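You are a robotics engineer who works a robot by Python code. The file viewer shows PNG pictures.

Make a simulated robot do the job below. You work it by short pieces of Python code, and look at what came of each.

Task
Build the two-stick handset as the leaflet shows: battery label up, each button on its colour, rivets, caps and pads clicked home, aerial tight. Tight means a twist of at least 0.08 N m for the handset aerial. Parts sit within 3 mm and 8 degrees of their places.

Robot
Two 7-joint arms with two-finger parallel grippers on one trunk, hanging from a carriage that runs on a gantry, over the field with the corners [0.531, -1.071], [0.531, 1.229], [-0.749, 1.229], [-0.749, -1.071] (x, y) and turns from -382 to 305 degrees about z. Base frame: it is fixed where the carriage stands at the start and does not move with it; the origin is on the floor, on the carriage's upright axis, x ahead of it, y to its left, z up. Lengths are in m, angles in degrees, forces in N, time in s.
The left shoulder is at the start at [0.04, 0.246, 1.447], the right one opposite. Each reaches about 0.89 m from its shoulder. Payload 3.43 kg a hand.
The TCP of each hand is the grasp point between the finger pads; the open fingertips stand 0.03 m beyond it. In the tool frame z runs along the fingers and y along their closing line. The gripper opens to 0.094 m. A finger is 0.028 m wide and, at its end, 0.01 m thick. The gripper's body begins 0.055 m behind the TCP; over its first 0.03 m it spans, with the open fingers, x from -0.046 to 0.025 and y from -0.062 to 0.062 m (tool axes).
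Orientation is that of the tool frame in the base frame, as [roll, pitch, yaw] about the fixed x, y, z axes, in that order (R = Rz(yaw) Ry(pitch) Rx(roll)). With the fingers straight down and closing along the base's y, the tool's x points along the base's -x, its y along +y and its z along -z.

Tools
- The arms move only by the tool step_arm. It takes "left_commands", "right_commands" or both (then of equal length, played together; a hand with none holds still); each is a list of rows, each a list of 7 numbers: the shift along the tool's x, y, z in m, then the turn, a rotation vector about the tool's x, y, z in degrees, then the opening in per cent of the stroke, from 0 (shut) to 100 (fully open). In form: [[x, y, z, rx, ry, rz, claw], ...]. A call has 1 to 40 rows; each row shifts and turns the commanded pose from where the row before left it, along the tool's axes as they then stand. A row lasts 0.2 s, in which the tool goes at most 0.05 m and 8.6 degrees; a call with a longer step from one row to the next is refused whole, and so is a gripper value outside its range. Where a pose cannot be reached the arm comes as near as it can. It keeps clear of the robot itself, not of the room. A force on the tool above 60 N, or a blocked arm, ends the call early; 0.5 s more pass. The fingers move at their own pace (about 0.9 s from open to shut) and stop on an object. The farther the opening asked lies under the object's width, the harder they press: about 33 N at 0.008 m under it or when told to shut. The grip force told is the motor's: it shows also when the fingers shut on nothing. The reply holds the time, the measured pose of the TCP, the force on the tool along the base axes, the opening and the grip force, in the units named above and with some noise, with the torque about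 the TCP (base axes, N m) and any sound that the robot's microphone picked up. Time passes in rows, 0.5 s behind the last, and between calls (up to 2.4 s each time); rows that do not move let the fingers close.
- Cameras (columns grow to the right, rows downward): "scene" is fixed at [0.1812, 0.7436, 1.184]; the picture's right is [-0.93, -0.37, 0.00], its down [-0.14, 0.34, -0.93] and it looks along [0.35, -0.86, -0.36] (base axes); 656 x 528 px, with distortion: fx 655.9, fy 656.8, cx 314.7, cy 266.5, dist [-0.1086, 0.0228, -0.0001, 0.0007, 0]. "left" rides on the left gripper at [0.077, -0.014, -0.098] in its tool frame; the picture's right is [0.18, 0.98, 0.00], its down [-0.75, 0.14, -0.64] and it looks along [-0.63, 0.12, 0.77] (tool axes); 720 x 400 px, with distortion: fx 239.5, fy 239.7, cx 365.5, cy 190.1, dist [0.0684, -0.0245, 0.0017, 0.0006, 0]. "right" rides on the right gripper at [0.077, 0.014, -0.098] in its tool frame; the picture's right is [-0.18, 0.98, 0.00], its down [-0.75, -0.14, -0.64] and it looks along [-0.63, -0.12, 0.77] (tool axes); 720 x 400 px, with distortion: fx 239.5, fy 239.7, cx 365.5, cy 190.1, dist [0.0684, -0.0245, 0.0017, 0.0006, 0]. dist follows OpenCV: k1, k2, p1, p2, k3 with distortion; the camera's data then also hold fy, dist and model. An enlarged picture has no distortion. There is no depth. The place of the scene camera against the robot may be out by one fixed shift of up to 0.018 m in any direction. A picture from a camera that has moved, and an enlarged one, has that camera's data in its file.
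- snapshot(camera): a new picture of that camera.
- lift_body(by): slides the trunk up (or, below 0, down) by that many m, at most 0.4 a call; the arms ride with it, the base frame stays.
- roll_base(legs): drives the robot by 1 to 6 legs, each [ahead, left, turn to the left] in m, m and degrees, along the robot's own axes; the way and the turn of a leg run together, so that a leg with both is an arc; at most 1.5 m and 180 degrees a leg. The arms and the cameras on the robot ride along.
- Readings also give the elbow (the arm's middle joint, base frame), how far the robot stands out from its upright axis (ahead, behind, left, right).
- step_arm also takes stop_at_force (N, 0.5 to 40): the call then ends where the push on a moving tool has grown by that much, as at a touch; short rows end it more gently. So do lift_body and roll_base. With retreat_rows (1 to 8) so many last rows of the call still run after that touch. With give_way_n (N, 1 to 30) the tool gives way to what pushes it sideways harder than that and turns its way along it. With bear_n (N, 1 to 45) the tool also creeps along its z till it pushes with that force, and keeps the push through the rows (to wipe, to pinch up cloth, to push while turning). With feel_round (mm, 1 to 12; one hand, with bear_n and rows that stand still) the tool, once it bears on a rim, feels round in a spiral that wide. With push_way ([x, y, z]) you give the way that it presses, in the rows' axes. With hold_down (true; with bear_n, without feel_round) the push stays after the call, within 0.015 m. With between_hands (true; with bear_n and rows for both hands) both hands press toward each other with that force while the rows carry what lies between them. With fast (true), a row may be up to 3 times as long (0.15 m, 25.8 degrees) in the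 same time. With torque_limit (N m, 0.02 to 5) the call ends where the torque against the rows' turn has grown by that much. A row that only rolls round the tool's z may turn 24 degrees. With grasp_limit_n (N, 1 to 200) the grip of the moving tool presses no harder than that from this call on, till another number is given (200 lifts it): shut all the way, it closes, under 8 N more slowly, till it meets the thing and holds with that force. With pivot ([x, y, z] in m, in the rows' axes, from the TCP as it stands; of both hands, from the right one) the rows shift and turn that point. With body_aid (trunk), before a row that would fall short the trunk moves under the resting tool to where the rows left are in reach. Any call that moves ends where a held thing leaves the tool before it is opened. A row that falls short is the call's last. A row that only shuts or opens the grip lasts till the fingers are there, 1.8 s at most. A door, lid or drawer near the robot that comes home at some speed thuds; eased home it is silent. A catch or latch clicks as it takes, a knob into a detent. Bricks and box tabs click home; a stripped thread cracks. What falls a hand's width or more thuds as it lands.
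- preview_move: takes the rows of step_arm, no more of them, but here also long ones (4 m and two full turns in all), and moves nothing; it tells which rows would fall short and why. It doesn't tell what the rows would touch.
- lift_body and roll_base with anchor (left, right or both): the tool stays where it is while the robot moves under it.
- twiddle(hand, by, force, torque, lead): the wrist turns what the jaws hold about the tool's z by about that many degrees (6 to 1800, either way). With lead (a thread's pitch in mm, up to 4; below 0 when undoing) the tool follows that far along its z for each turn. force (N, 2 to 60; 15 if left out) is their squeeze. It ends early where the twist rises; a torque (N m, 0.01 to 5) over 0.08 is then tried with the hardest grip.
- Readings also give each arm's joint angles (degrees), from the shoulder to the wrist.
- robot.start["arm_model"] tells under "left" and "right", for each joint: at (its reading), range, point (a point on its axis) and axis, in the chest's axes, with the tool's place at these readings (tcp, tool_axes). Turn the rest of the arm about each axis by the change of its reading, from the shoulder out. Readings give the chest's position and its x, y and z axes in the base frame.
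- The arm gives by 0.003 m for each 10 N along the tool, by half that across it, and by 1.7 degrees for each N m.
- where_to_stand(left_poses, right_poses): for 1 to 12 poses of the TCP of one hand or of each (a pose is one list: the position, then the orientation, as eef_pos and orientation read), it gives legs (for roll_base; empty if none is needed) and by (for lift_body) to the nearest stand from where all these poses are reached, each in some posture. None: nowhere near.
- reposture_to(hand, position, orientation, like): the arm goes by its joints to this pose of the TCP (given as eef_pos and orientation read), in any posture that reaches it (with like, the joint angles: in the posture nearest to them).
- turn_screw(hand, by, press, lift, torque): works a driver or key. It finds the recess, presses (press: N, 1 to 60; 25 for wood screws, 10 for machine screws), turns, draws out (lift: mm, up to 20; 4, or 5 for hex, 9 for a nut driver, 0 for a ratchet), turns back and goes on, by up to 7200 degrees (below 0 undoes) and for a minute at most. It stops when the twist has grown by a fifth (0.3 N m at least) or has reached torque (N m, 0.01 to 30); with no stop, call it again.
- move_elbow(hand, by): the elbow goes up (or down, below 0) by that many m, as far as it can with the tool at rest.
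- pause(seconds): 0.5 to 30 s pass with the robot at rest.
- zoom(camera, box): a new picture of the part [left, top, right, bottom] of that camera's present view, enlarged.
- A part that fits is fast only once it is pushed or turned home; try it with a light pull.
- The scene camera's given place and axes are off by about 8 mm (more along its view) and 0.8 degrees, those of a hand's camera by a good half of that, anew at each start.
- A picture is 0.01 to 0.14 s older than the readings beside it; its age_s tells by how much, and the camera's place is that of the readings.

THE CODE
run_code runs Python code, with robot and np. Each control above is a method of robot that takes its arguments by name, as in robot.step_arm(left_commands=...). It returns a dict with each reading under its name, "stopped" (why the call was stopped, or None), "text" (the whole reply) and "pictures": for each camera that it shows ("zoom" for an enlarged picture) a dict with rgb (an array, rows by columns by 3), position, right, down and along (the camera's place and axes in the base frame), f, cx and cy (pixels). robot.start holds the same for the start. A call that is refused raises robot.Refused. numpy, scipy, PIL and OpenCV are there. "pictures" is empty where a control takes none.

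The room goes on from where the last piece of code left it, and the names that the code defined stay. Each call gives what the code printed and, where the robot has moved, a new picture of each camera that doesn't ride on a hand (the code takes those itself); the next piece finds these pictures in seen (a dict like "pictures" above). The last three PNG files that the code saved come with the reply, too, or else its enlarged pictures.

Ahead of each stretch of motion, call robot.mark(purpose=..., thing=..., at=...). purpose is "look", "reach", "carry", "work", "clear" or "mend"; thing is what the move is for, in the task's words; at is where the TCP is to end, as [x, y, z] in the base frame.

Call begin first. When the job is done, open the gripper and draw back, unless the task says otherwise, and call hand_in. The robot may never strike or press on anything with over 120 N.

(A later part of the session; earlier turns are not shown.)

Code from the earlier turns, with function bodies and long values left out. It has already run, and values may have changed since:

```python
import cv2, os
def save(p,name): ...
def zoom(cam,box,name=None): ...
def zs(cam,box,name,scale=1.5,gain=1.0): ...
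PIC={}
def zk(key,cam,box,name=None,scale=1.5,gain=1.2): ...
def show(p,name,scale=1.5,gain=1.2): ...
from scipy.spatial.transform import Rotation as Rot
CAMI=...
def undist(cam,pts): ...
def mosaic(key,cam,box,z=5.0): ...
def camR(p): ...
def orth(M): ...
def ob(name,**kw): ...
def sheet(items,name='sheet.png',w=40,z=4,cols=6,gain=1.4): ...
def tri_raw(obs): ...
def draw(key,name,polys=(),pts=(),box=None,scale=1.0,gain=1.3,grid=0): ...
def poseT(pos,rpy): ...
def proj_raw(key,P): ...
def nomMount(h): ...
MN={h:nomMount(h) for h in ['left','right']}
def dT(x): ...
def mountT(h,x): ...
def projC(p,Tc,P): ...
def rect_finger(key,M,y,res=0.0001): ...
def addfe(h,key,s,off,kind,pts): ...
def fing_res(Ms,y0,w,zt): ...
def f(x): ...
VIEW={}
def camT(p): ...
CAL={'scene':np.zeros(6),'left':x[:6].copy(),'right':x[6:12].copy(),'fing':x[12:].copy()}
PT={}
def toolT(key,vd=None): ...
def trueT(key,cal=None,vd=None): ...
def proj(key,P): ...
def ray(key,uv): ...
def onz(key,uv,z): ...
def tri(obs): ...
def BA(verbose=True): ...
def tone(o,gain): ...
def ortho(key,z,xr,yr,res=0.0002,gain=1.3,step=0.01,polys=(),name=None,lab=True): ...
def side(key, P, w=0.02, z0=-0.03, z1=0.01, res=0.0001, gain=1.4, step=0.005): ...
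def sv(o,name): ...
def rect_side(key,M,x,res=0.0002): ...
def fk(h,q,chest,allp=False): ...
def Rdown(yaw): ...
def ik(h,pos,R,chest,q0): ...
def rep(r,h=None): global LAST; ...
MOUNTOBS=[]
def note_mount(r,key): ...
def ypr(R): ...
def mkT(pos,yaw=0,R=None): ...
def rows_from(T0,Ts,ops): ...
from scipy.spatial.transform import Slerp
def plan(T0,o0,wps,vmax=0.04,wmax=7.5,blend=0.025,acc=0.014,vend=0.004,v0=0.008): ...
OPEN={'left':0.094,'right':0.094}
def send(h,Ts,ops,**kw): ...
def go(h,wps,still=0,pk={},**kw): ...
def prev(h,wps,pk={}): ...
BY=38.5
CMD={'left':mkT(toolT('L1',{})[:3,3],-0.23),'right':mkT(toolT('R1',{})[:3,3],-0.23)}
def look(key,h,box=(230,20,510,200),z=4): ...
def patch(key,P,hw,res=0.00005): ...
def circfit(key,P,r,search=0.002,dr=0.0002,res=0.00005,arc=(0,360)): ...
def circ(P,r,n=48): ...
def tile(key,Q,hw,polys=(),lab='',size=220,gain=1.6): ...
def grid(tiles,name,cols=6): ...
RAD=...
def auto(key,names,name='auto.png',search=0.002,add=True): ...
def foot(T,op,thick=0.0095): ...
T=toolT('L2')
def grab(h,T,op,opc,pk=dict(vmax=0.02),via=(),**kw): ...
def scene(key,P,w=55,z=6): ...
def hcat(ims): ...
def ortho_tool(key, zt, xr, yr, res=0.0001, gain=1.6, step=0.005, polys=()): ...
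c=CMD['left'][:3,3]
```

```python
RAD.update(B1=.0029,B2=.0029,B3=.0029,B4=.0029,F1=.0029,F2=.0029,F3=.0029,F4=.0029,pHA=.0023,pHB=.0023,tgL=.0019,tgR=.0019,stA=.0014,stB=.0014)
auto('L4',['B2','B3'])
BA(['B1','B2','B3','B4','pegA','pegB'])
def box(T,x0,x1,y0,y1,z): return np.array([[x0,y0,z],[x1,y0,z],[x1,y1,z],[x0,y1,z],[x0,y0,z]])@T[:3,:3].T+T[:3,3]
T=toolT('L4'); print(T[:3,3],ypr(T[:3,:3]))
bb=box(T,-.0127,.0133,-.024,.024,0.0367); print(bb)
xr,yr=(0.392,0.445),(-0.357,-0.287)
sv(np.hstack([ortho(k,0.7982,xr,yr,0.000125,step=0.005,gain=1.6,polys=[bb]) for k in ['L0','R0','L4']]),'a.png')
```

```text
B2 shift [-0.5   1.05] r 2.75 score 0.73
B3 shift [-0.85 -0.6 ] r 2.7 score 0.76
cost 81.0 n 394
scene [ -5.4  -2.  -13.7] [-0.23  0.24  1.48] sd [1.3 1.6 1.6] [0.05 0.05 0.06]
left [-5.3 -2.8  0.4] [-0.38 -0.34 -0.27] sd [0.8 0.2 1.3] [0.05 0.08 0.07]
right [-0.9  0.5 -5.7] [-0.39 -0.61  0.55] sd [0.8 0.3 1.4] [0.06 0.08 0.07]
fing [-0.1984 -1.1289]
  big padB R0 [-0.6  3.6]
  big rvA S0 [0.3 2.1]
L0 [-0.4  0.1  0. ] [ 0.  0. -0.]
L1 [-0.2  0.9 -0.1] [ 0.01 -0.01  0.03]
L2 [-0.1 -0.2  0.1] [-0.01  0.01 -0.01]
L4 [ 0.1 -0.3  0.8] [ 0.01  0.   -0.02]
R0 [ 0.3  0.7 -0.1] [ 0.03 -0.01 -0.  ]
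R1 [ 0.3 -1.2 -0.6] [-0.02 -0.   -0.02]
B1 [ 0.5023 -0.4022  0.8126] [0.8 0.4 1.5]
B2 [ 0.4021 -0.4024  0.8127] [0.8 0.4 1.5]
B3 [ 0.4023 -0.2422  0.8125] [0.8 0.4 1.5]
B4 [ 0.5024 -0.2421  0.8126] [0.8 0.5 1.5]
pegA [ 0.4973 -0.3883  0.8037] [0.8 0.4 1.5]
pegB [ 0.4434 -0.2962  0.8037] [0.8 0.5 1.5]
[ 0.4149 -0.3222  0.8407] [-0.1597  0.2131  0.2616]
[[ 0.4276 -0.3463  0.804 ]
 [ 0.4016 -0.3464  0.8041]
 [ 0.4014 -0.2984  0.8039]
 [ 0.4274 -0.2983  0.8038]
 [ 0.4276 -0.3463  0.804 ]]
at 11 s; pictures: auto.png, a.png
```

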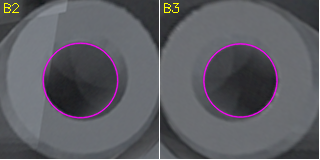

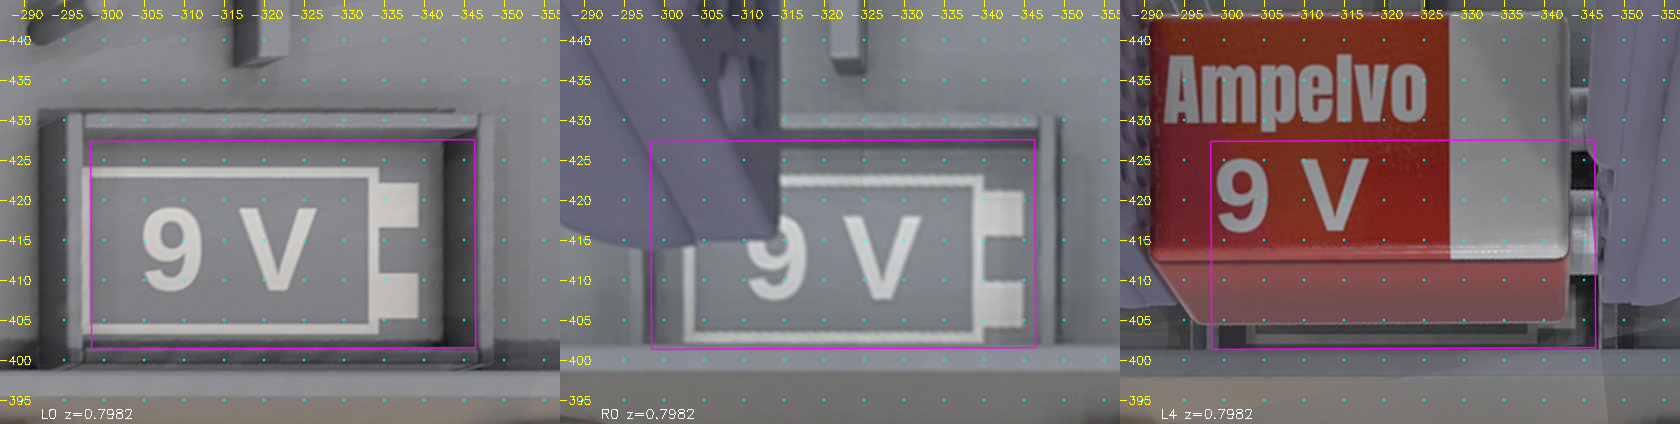

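```python
def rel(h,d=(0,0,0),dyaw=0,T=None):
    T=(CMD[h] if T is None else T).copy(); T[:3,3]+=d; T[:3,:3]=Rot.from_euler('z',dyaw,degrees=True).as_matrix()@T[:3,:3]; return T
def line(T0,T1,n):
    sl=Slerp([0,1],Rot.from_matrix([T0[:3,:3],T1[:3,:3]]))
    return [mkT(T0[:3,3]+(T1[:3,3]-T0[:3,3])*k/n,R=sl(k/n).as_matrix()) for k in range(1,n+1)]
def sink(h,d,dz,dyaw=0,first=0.002,step=0.002,still=2,**kw):
    T1=rel(h,[d[0],d[1],-first],dyaw); T2=rel(h,[d[0],d[1],-dz],dyaw)
    Ts=line(CMD[h],T1,1)+line(T1,T2,int(np.ceil((dz-first)/step))); Ts+=[Ts[-1]]*still
    return send(h,Ts,[OPEN[h]]*len(Ts),**kw)
r=sink('left',(0.0008,0.0001),0.0133,-0.25,stop_at_force=5)
print(r['text'][-400:])
look('L5','left',(270,70,460,190),5)
scene('S5',[0.415,-0.322,0.805])
sv(hcat([draw('L5',None,gain=1.6,scale=0.85),draw('S5',None,gain=1.7)]),'a.png')
```

```text
t 12.6 stopped: stopped in row 5 (left hand): the force on the tool changed by as much as was asked; the commanded pose now lies on the row's line, as far along as the tool got
  left [0.418, -0.3217, 0.8353] [-179.9, -0.1, 179.7] F [-0.3, 0.7, 0.9] M [0.03, -0.01, 0.05] open 0.0475 grip 22.3 q [-1.4, -3.0, -62.2, 79.5, 16.8, -81.1, 45.5]
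  extra {"left joints allow a turn about the tool's z of": [360.0, -50.0], 'stopped in row 5 (left hand)': "the force on the tool changed by as much as was asked; the commanded pose now lies on the row's line, as far along as the tool got"}
  rows 9 cmd [ 0.4163 -0.3224  0.8287] [-0.    0.   -0.25]
trunk travel left (down, up): [-0.6, 0.181]
robot x, y, heading: [0.1907, -0.2165, -0.3]
stands out: [0.37, 0.094, 0.311, 0.657]
chest position: [0.1927, -0.2203, 1.4483]
chest axes: [[1.0, -0.004, 0.0], [0.004, 1.0, 0.0], [0.0, 0.0, 1.0]]
stopped in row 5 (left hand): the force on the tool changed by as much as was asked; the commanded pose now lies on the row's line, as far along as the tool got
L5 (591, 940, 3) 4 pose sd 0.0
L5 tool by picture [ 0.4165 -0.3231  0.8353] [-0.13  0.07 -0.31] minus cmd [ 0.2 -0.7  6.6]
at 13 s; pictures: scene, a.png
```

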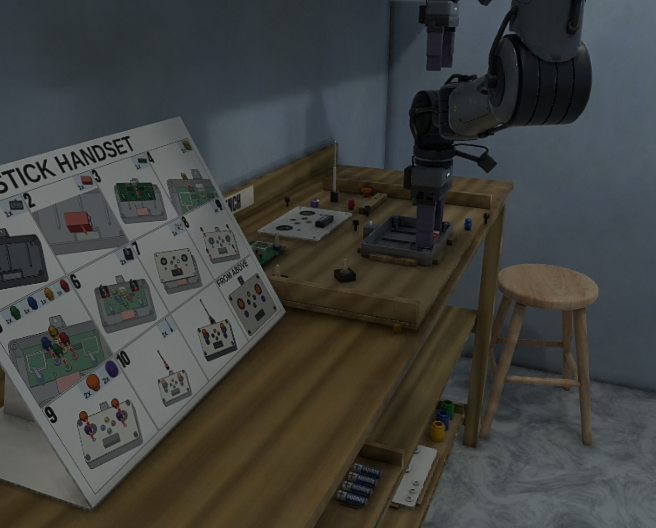

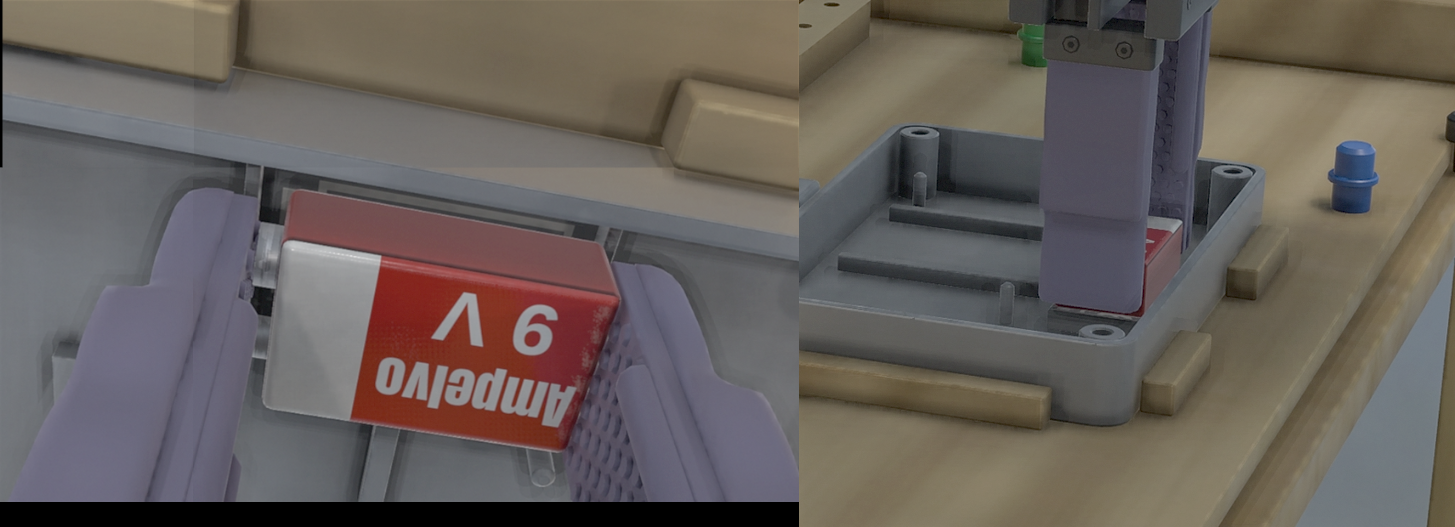

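```python
look('L5b','left',(120,60,620,160),4); VIEW['L5b']='L5'
RAD.update(B1=.0058,B2=.0058,B3=.0058,B4=.0058)
for k in ['L4','L5b']: auto(k,['B2','B3'],name=k+'.png')
BA(['B1','B2','B3','B4'])
T=toolT('L5'); print(T[:3,3],ypr(T[:3,:3]))
bb=box(T,-.0127,.0133,-.024,.024,0.0367); print(bb)
xr,yr=(0.392,0.445),(-0.357,-0.287)
sv(np.hstack([ortho(k,0.7978,xr,yr,0.000125,step=0.005,gain=1.6,polys=[bb]) for k in ['L0','R0','L5']]),'a.png')
```

```text
L5b (395, 1916, 3) 8 pose sd 1.1102230246251565e-16
L5b tool by picture [ 0.4165 -0.3231  0.8353] [-0.13  0.07 -0.31] minus cmd [ 0.2 -0.7  6.6]
B2 shift [ 0.35 -0.3 ] r 5.75 score 0.69
B3 shift [-0.1  0. ] r 6.1 score 0.64
B2 shift [-0.05 -0.5 ] r 6.1 score 0.69
B3 shift [-0.1 -0.9] r 6.1 score 0.6
cost 82.8 n 404
scene [ -5.5  -1.9 -13.8] [-0.23  0.24  1.49] sd [1.3 1.5 1.6] [0.05 0.05 0.06]
left [-5.4 -2.8  0.4] [-0.38 -0.34 -0.27] sd [0.8 0.2 1.3] [0.05 0.08 0.07]
right [-0.9  0.5 -5.7] [-0.38 -0.62  0.54] sd [0.8 0.3 1.4] [0.06 0.08 0.07]
fing [-0.207  -1.1335]
  big padB R0 [-0.6  3.6]
  big rvA S0 [0.3 2. ]
L0 [-0.4  0.   0. ] [-0.    0.    0.01]
L1 [-0.2  0.8 -0.1] [ 0.01 -0.02  0.03]
L2 [-0.1 -0.3  0.1] [-0.01  0.01 -0.01]
L4 [ 0.1 -0.4  0.5] [ 0.02  0.   -0.05]
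L5 [-0.1  0.5  0.3] [-0.    0.    0.01]
R0 [ 0.3  0.6 -0.1] [ 0.03 -0.01 -0.  ]
R1 [ 0.3 -1.3 -0.6] [-0.02 -0.   -0.02]
B1 [ 0.5023 -0.4024  0.8125] [0.8 0.4 1.5]
B2 [ 0.4022 -0.4026  0.8126] [0.8 0.4 1.5]
B3 [ 0.4023 -0.2424  0.8124] [0.7 0.4 1.5]
B4 [ 0.5024 -0.2422  0.8125] [0.8 0.5 1.5]
[ 0.4164 -0.3227  0.8355] [-0.1262  0.0727 -0.301 ]
[[ 0.4289 -0.3468  0.7989]
 [ 0.4029 -0.3467  0.7989]
 [ 0.4032 -0.2987  0.7988]
 [ 0.4292 -0.2988  0.7988]
 [ 0.4289 -0.3468  0.7989]]
at 13 s; pictures: L4.png, L5b.png, a.png
```

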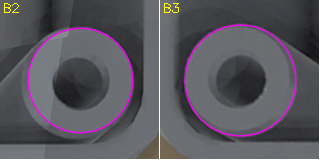

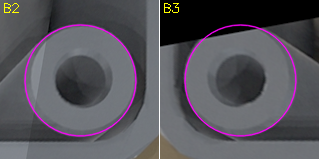

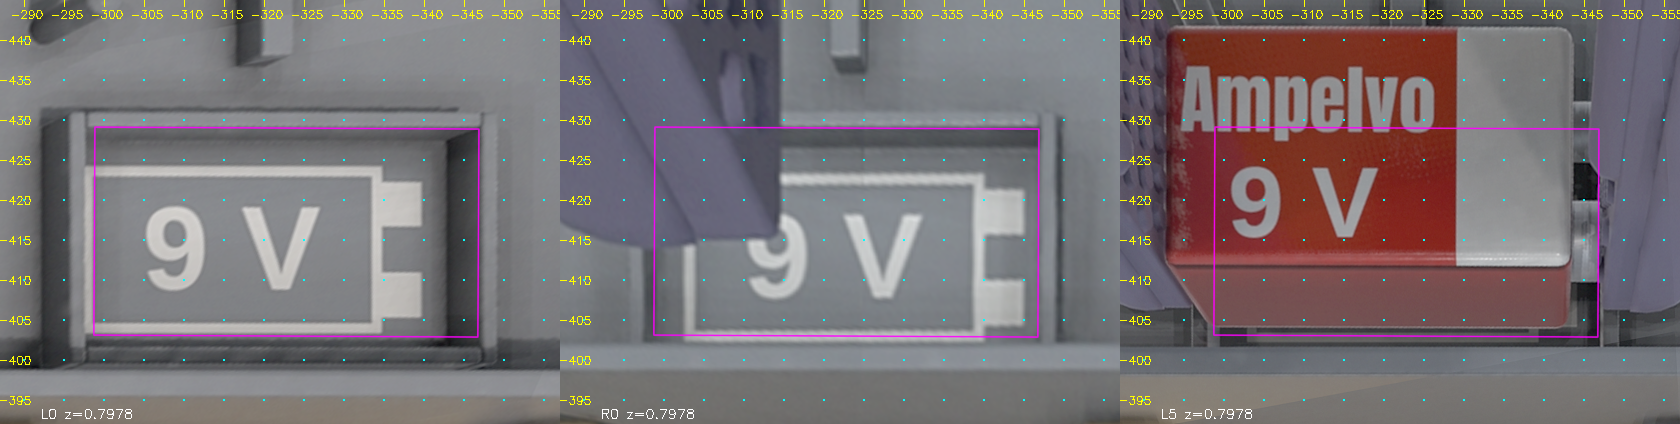

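```python
CMD['left'][2,3]=0.8353
T1=rel('left',[-0.001,0.0004,0.0002],0.2); T2=rel('left',[0,0,-0.008],T=T1)
Ts=[T1,T1]+line(T1,T2,4)+[T2,T2]
r=send('left',Ts,[0.040]*len(Ts),stop_at_force=5)
look('L6','left',(270,70,460,190),5)
scene('S6',[0.415,-0.322,0.805])
sv(hcat([draw('L6',None,gain=1.6,scale=0.85),draw('S6',None,gain=1.7)]),'a.png')
```

```text
t 14.1 stopped: stopped in row 5 (left hand): the force on the tool changed by as much as was asked; the commanded pose now lies on the row's line, as far along as the tool got
  left [0.4156, -0.3198, 0.835] [-179.9, -0.1, 179.7] F [-1.1, -0.6, 0.3] M [0.01, -0.01, 0.01] open 0.0475 grip 23.2 q [-1.6, -2.7, -62.2, 79.9, 16.9, -81.1, 45.5]
  extra {"left joints allow a turn about the tool's z of": [360.0, -50.0], 'stopped in row 5 (left hand)': "the force on the tool changed by as much as was asked; the commanded pose now lies on the row's line, as far along as the tool got"}
  rows 8 cmd [ 0.4153 -0.322   0.8275] [-0.    0.   -0.05]
L6 (591, 940, 3) 4 pose sd 0.0
L6 tool by picture [ 0.4153 -0.3217  0.8358] [-0.09  0.15 -0.25] minus cmd [0.  0.3 8.3]
at 14 s; pictures: scene, a.png
```

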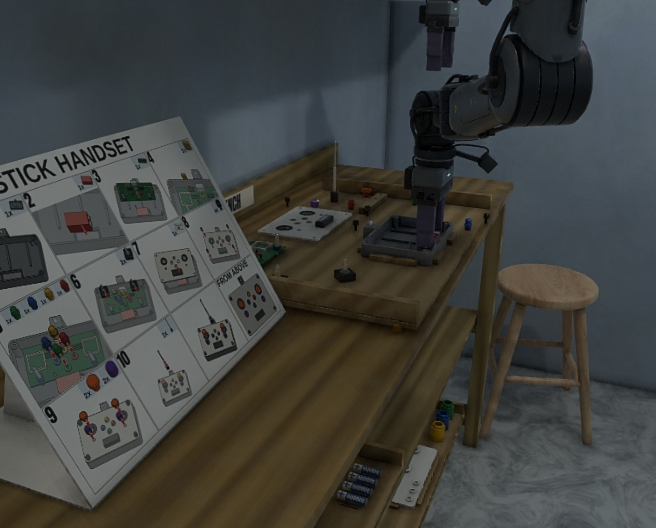

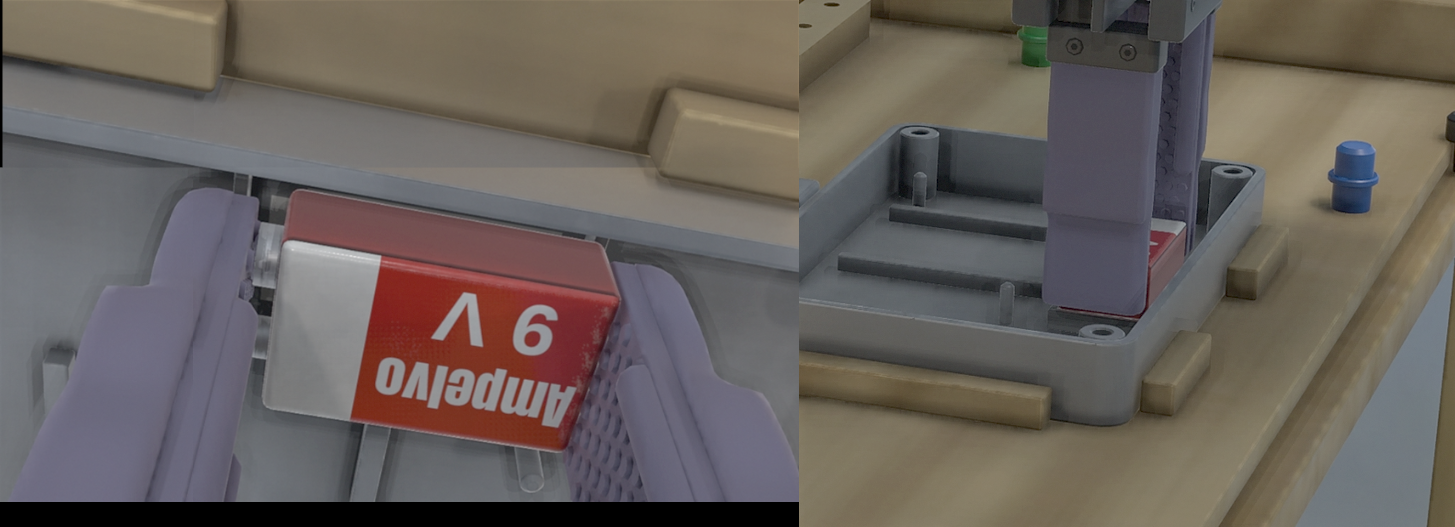

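```python
def align(key,ref,regions,res=0.0002,verbose=True):
    """shift (x,y) of each planar region as seen in key against ref"""
    out=[]
    for (x,y,z,hw) in regions:
        ims=[]
        for k,w in ((ref,hw),(key,hw+0.003)):
            g=np.log(patch(k,(x,y,z),w,res).astype(np.float32).mean(2)+10); g=cv2.GaussianBlur(g,(0,0),1.5)
            gy,gx=np.gradient(g); ims.append(np.sqrt(np.hypot(gx,gy)).astype(np.float32))
        c=cv2.matchTemplate(ims[1],ims[0],cv2.TM_CCOEFF_NORMED); i,j=np.unravel_index(c.argmax(),c.shape); m=(c.shape[0]-1)/2
        sub=lambda a,b,d:0.5*(a-d)/(a-2*b+d)
        di=sub(*c[i-1:i+2,j]) if 0<i<c.shape[0]-1 else 0; dj=sub(*c[i,j-1:j+2]) if 0<j<c.shape[1]-1 else 0
        s=np.array([-(i+di-m),-(j+dj-m)])*res; out.append(s)
        if verbose: print((round(x,3),round(y,3)),(s*1e3).round(2),round(float(c.max()),2))
    return np.array(out)
T=toolT('L6'); print(T[:3,3],ypr(T[:3,:3]))
bb=box(T,-.0127,.0133,-.024,.024,0.0367); print(bb)
xr,yr=(0.385,0.42),(-0.357,-0.287)
sv(np.vstack([ortho(k,0.7985,xr,yr,0.00008,step=0.005,gain=1.9,polys=[]) for k in ['L5','L6']]),'a.png')
scene('S6b',[0.415,-0.30,0.80],w=55)
uv=proj('S6b',[0.415,-0.30,0.80])[0]
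sv(hcat([draw('S5',None,box=[240,240,400,360],scale=4,gain=2.0),draw('S6',None,box=[240,240,400,360],scale=4,gain=2.0)]),'b.png')
```

```text
[ 0.4153 -0.3217  0.8358] [-0.0865  0.1468 -0.2537]
[[ 0.4278 -0.3458  0.7991]
 [ 0.4018 -0.3457  0.7992]
 [ 0.402  -0.2977  0.7991]
 [ 0.428  -0.2978  0.799 ]
 [ 0.4278 -0.3458  0.7991]]
at 14 s; pictures: a.png, b.png
```

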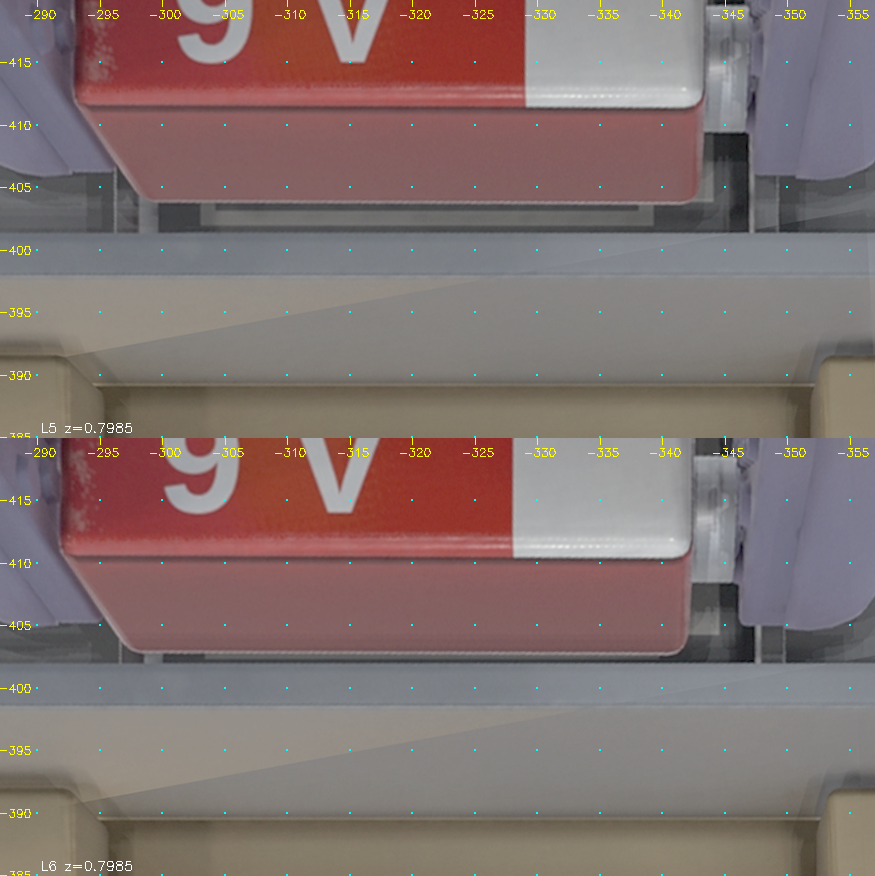

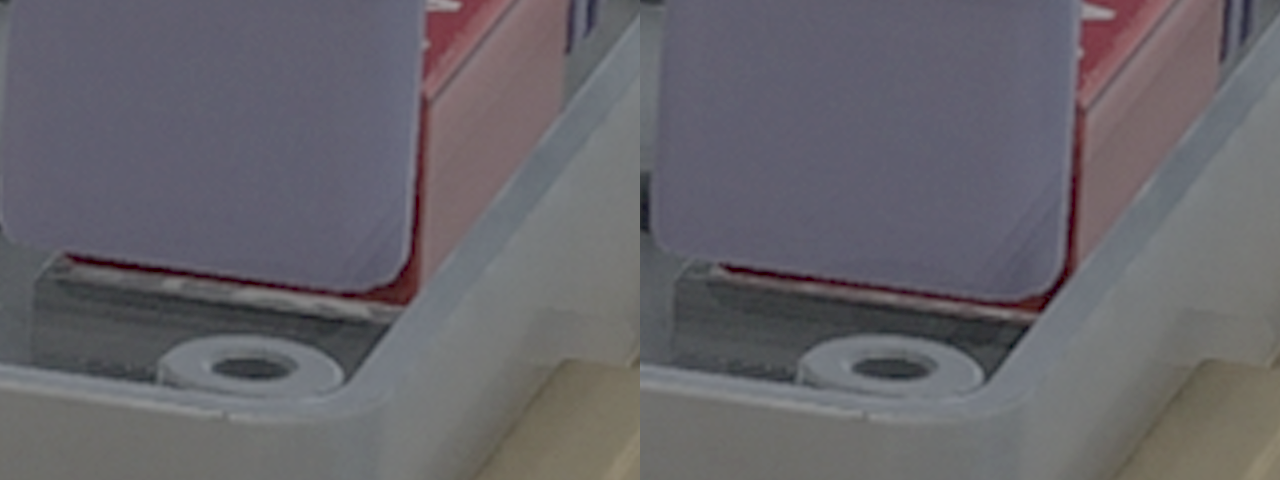

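```python
CMD['left'][2,3]=0.8357
T1=rel('left',[0.0001,-0.0011,0.0002],0.05); T2=rel('left',[0,0,-0.0085],T=T1)
Ts=[T1,T1]+line(T1,T2,4)+[T2,T2]
r=send('left',Ts,[0.040]*len(Ts),stop_at_force=5)
look('L7','left',(270,70,460,190),5)
scene('S7',[0.415,-0.322,0.805])
sv(hcat([draw('L7',None,gain=1.6,scale=0.85),draw('S7',None,gain=1.7)]),'a.png')
```

```text
t 15.5 stopped: stopped in row 5 (left hand): the force on the tool changed by as much as was asked; the commanded pose now lies on the row's line, as far along as the tool got
  left [0.4167, -0.3207, 0.8346] [-179.9, -0.1, 179.7] F [-0.2, 0.5, 0.0] M [0.01, 0.04, -0.01] open 0.0475 grip 23.0 q [-1.5, -2.9, -62.2, 79.6, 16.9, -81.1, 45.5]
  extra {"left joints allow a turn about the tool's z of": [360.0, -50.0], 'stopped in row 5 (left hand)': "the force on the tool changed by as much as was asked; the commanded pose now lies on the row's line, as far along as the tool got"}
  rows 8 cmd [ 0.4154 -0.3231  0.8274] [-0.  0. -0.]
L7 (591, 940, 3) 4 pose sd 0.0
L7 tool by picture [ 0.4165 -0.3219  0.8355] [-0.07  0.15 -0.33] minus cmd [1.1 1.2 8.1]
at 15 s; pictures: scene, a.png
```

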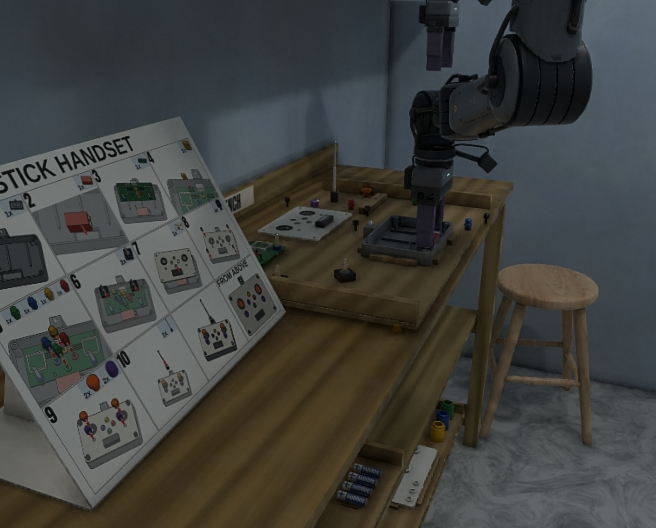

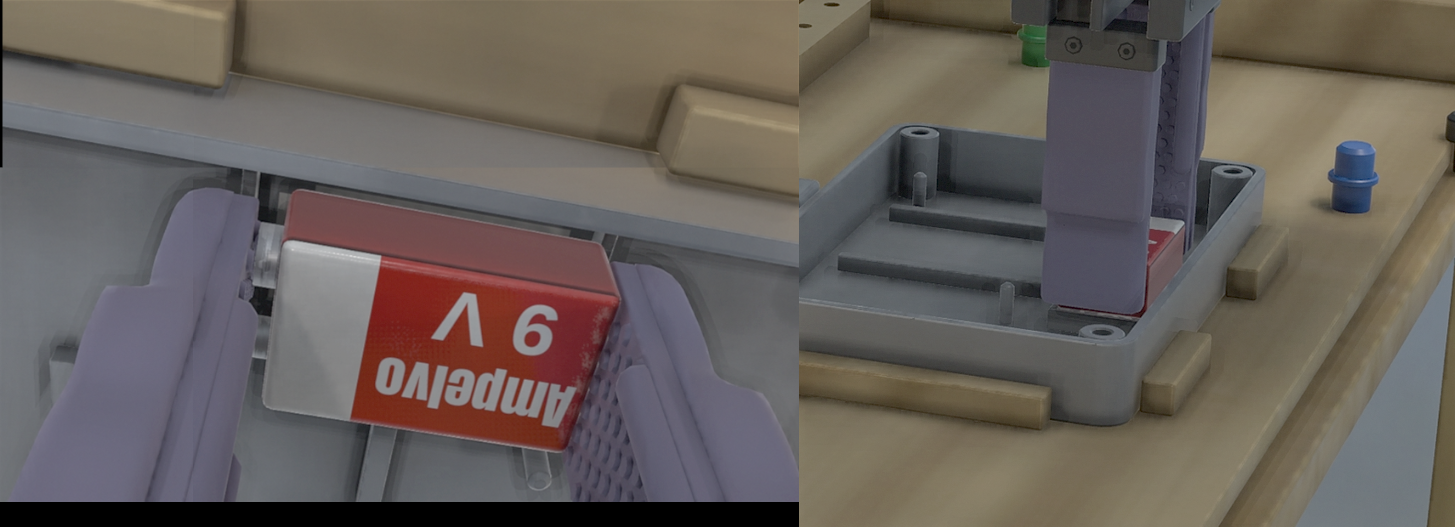

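```python
regs=[(0.388,-0.293,0.7995,0.004),(0.388,-0.353,0.7995,0.004)]
for k in ['L6','L7']: align(k,'L5',regs,res=0.0001)
xr,yr=(0.395,0.412),(-0.355,-0.290)
sv(np.vstack([ortho(k,0.7985,xr,yr,0.00005,step=0.005,gain=1.9,polys=[]) for k in ['L5','L7']]),'a.png')
xr,yr=(0.395,0.437),(-0.355,-0.290)
sv(np.hstack([ortho(k,0.7985,xr,yr,0.0001,step=0.005,gain=1.7,polys=[box(toolT('L7'),-.0127,.0133,-.024,.024,0.0367)]) for k in ['L0','R0']]),'b.png')
```

```text
(0.388, -0.293) [ 0.38 -0.33] 0.86
(0.388, -0.353) [ 0.38 -0.48] 0.94
(0.388, -0.293) [0.9  0.49] 0.89
(0.388, -0.353) [0.83 0.44] 0.95
at 15 s; pictures: a.png, b.png
```

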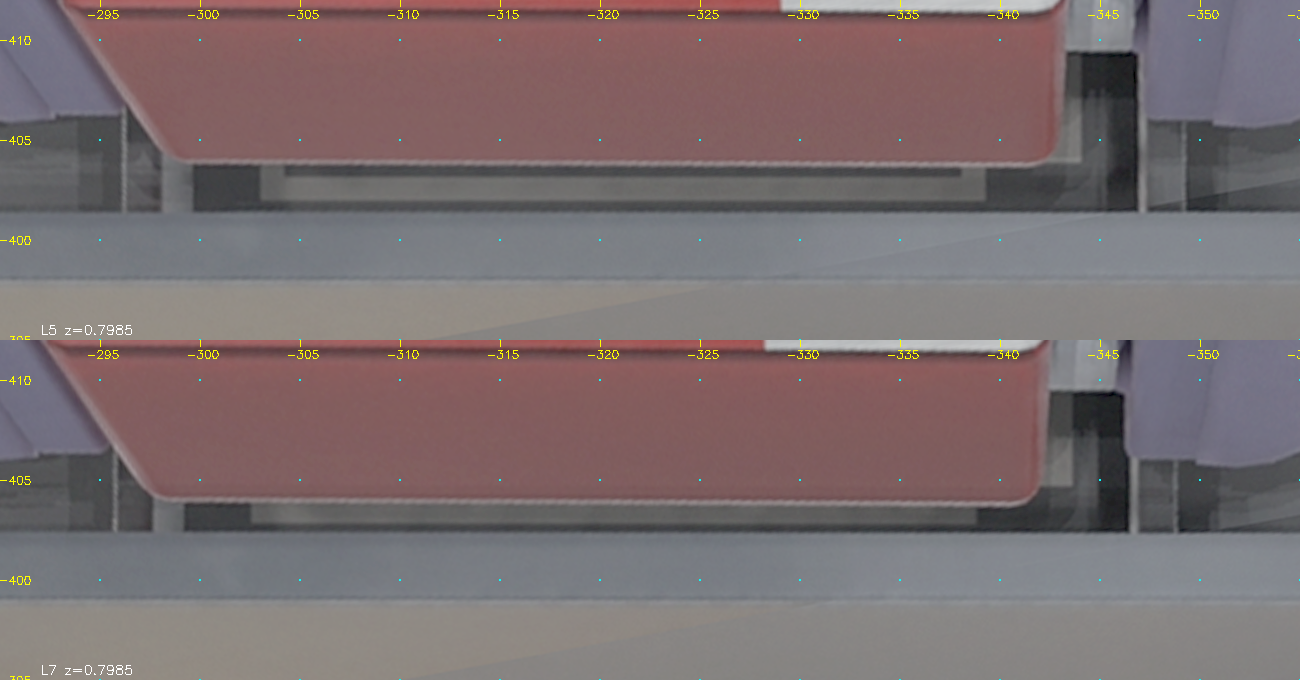

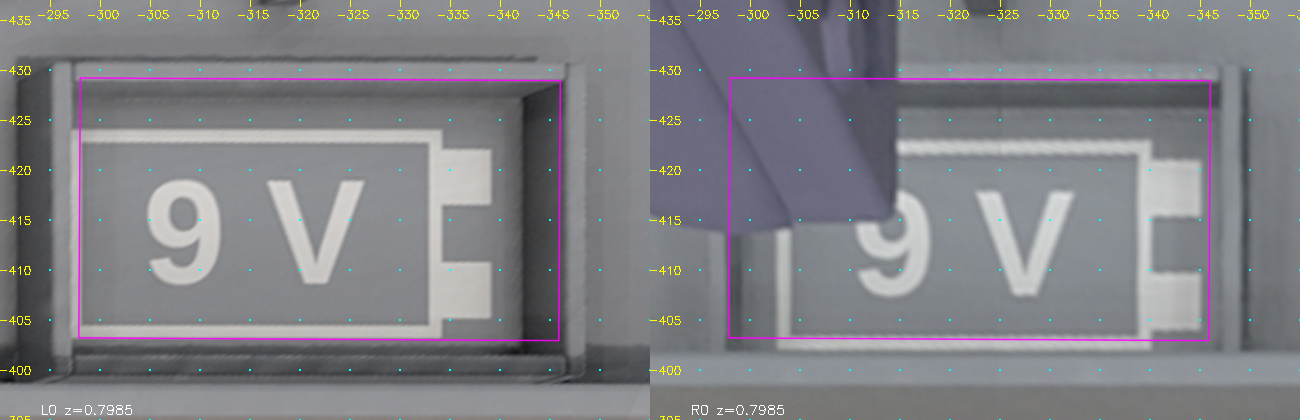

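```python
def feel(h,mm,n,rows=3,**kw):
    r=robot.step_arm(**{h+'_commands':[[0,0,0,0,0,0,OPEN[h]/0.094*100]]*rows},bear_n=n,feel_round=mm,**kw); rep(r,h); return r
r=feel('left',2,8)
look('L8','left',(270,70,460,190),5)
scene('S8',[0.415,-0.322,0.805])
sv(hcat([draw('L8',None,gain=1.6,scale=0.85),draw('S8',None,gain=1.7)]),'a.png')
```

```text
t 32.4 stopped: None
  left [0.4142, -0.322, 0.8314] [179.8, 0.2, -178.4] F [5.9, 2.8, 5.6] M [-0.06, -0.08, -0.5] open 0.0475 grip 22.5 q [-1.4, -3.4, -63.2, 78.4, 19.0, -80.3, 46.3]
  extra {'left_mean force': [2.02, -0.2, 7.37], 'right_mean force': [0.07, -0.03, 0.05], "left joints allow a turn about the tool's z of": [360.0, -40.0], 'the left tool went since the first touch': [-0.0016, -0.001, -0.0041]}
L8 (591, 940, 3) 4 pose sd 0.0
L8 tool by picture [ 0.4144 -0.3232  0.8312] [ 0.28 -0.28  1.68] minus cmd [-1.  -0.1  3.8]
at 32 s; pictures: scene, a.png
```

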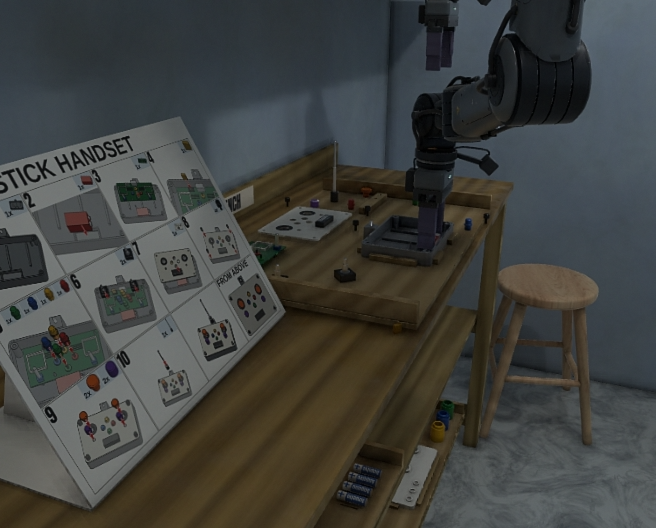

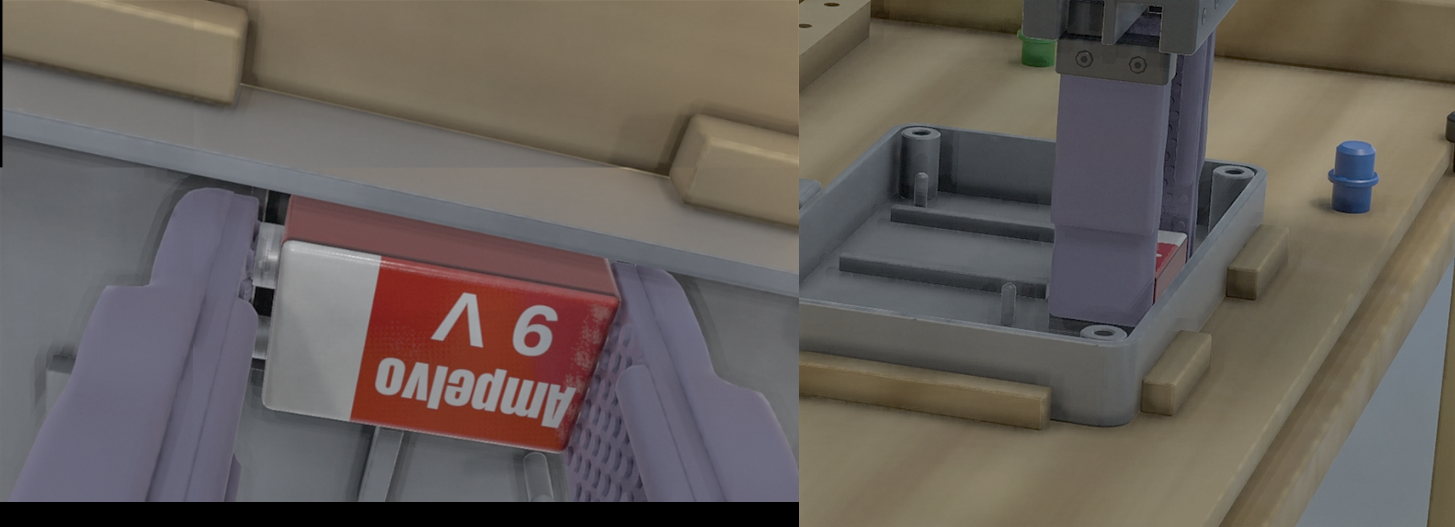

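```python
CMD['left']=mkT([0.4135,-0.3236,0.8295],2.4)
T1=mkT([0.4151,-0.3228,0.8295],0.0); T2=mkT([0.4151,-0.3228,0.8278],0.0)
Ts=line(CMD['left'],T1,2)+[T2]*4
r=send('left',Ts,[0.040]*len(Ts))
look('L9','left',(270,70,460,190),5)
scene('S9',[0.415,-0.322,0.805])
sv(hcat([draw('L9',None,gain=1.6,scale=0.85),draw('S9',None,gain=1.7)]),'a.png')
```

```text
t 33.7 stopped: None
  left [0.4142, -0.3228, 0.8299] [179.9, 0.1, 179.2] F [1.6, 1.2, 12.6] M [-0.14, 0.06, 0.12] open 0.0475 grip 23.0 q [-1.4, -3.3, -62.8, 78.4, 17.5, -80.3, 44.8]
  extra {'left_mean force': [1.97, 1.11, 12.33], 'right_mean force': [-0.28, -0.25, -0.15], "left joints allow a turn about the tool's z of": [360.0, -50.0]}
  rows 6 cmd [ 0.4151 -0.3228  0.8278] [-0.  0.  0.]
L9 (591, 940, 3) 4 pose sd 0.0
L9 tool by picture [ 0.4145 -0.3229  0.8311] [ 0.08 -0.06 -0.95] minus cmd [-0.6 -0.1  3.3]
at 34 s; pictures: scene, a.png
```

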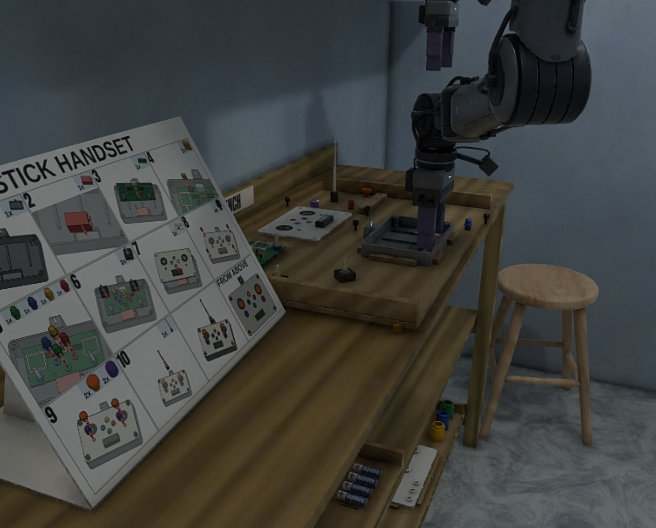

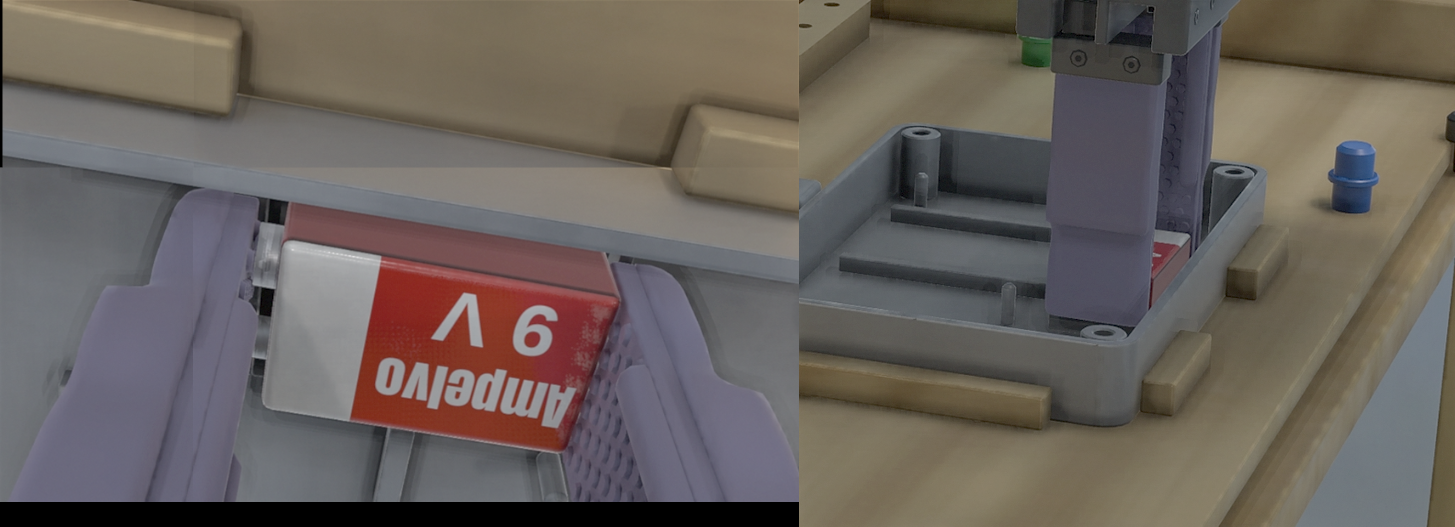

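```python
CMD['left']=mkT([0.4144,-0.3229,0.8272],-1.05)
def release(h,op,dz=0.0,d=(0,0)):
    T=rel(h,[d[0],d[1],dz]); return [T,T],[OPEN[h],op]
def leave(h,op,wps,dz=0.0,pk={},**kw):
    Ts,ops=release(h,op,dz)
    T2,o2=plan(Ts[-1],op,wps,**pk)
    return send(h,Ts+T2,ops+o2,**kw)
robot.mark(purpose='clear',thing='battery',at=[0.4144,-0.3229,0.885])
Ts,ops=release('left',0.055,0.003); T2,o2=plan(Ts[-1],0.055,[(mkT([0.4144,-0.3229,0.862],-1.05),0.055)],vend=0.015)
r=send('left',Ts+T2,ops+o2)
look('L10','left',(150,20,600,230),4)
scene('S10',[0.415,-0.322,0.805])
sv(hcat([draw('L10',None,gain=1.6,scale=0.5),draw('S10',None,gain=1.7)]),'a.png')
```

```text
t 35.5 stopped: None
  left [0.4114, -0.3204, 0.8613] [179.5, 0.1, 179.2] F [-0.2, 0.0, -0.4] M [-0.02, 0.0, 0.01] open 0.0547 grip 0.1 q [-0.5, -1.4, -65.4, 84.7, 19.3, -86.1, 45.4]
  extra {"left joints allow a turn about the tool's z of": [360.0, -80.0]}
  rows 5 cmd [ 0.4144 -0.3229  0.862 ] [-0.    0.   -1.05]
L10 (823, 1729, 3) 9 pose sd 1.1102230246251565e-16
L10 tool by picture [ 0.4105 -0.3222  0.862 ] [ 0.58  0.05 -0.98] minus cmd [-3.9  0.7 -0. ]
at 35 s; pictures: scene, a.png
```

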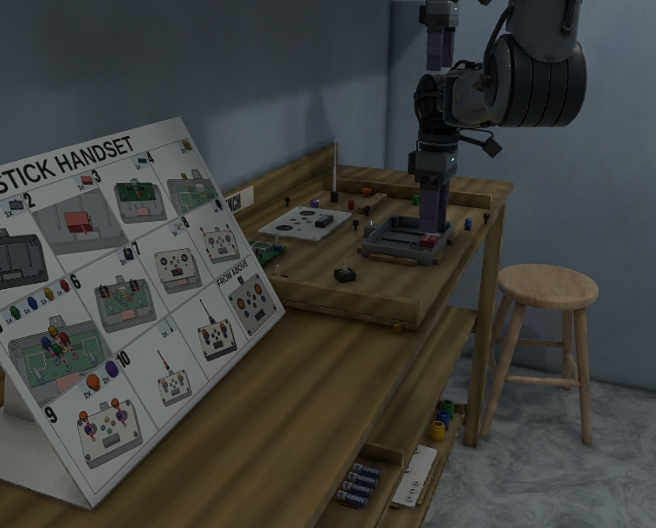

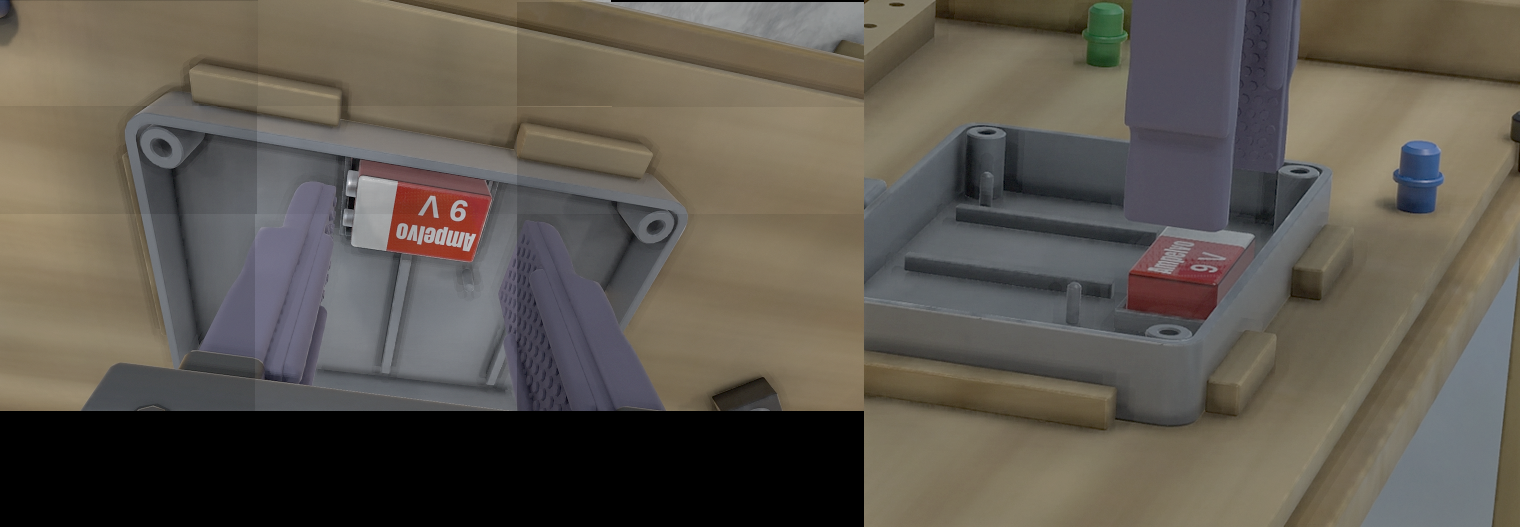

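```python
xr,yr=(0.395,0.435),(-0.355,-0.29)
sv(np.hstack([ortho(k,0.8095,xr,yr,0.0001,step=0.005,gain=1.7) for k in ['L10','S10']]),'a.png')
def rect_x(key,x,yr,zr,res=0.0001,gain=1.8,step=0.005):
    ys=np.arange(yr[1],yr[0],-res); zs=np.arange(zr[1],zr[0],-res); Y,Z=np.meshgrid(ys,zs)
    uv=proj(key,np.c_[np.full(Y.size,x),Y.ravel(),Z.ravel()]).astype(np.float32).reshape(*Y.shape,2)
    o=tone(cv2.remap(PIC[key]['rgb'],uv[...,0],uv[...,1],cv2.INTER_CUBIC),gain).copy()
    for zz in np.arange(np.ceil(zr[0]/step)*step,zr[1],step):
        r=int(round((zr[1]-zz)/res)); cv2.putText(o,f'{zz*1e3:.0f}',(2,r+4),cv2.FONT_HERSHEY_SIMPLEX,0.38,(255,255,0),1)
        for yy in np.arange(np.ceil(yr[0]/step)*step,yr[1],step):
            c=int(round((yr[1]-yy)/res)); o[max(r-1,0):r+1,max(c-1,0):c+1]=(0,255,255)
    return o
def rect_y(key,y,xr,zr,res=0.0001,gain=1.8,step=0.005,polys=()):
    xs=np.arange(xr[1],xr[0],-res); zs=np.arange(zr[1],zr[0],-res); X,Z=np.meshgrid(xs,zs)
    uv=proj(key,np.c_[X.ravel(),np.full(X.size,y),Z.ravel()]).astype(np.float32).reshape(*X.shape,2)
    o=tone(cv2.remap(PIC[key]['rgb'],uv[...,0],uv[...,1],cv2.INTER_CUBIC),gain).copy()
    for zz in np.arange(np.ceil(zr[0]/step)*step,zr[1],step):
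        r=int(round((zr[1]-zz)/res)); cv2.putText(o,f'{zz*1e3:.0f}',(2,r+4),cv2.FONT_HERSHEY_SIMPLEX,0.38,(255,255,0),1)
        for xx in np.arange(np.ceil(xr[0]/step)*step,xr[1],step):
            c=int(round((xr[1]-xx)/res)); o[max(r-1,0):r+1,max(c-1,0):c+1]=(0,255,255)
    for xx in np.arange(np.ceil(xr[0]/step)*step,xr[1],step):
        c=int(round((xr[1]-xx)/res)); cv2.putText(o,f'{xx*1e3:.0f}',(c-12,12),cv2.FONT_HERSHEY_SIMPLEX,0.38,(255,255,0),1)
    return o
sv(np.hstack([rect_y('S10',y,(0.39,0.44),(0.788,0.82)) for y in (-0.2985,-0.343)]),'b.png')
for c in ['left','right']:
    A=np.array([np.r_[M[:3,3]*1e3,np.degrees(Rot.from_matrix(M[:3,:3]@MN[c][:3,:3].T).as_rotvec())] for cc,M in MOUNTOBS if cc==c]); print(c,A.mean(0),A.std(0))
```

```text
left [ 77.5205 -15.1911 -98.2615   0.0131   0.0289   0.0137] [0.6066 0.7259 0.7565 0.084  0.0748 0.0782]
right [ 77.9747  13.9243 -99.4071   0.0041  -0.0276  -0.0335] [0.3253 0.1243 0.2929 0.1337 0.0516 0.0566]
at 35 s; pictures: a.png, b.png
```

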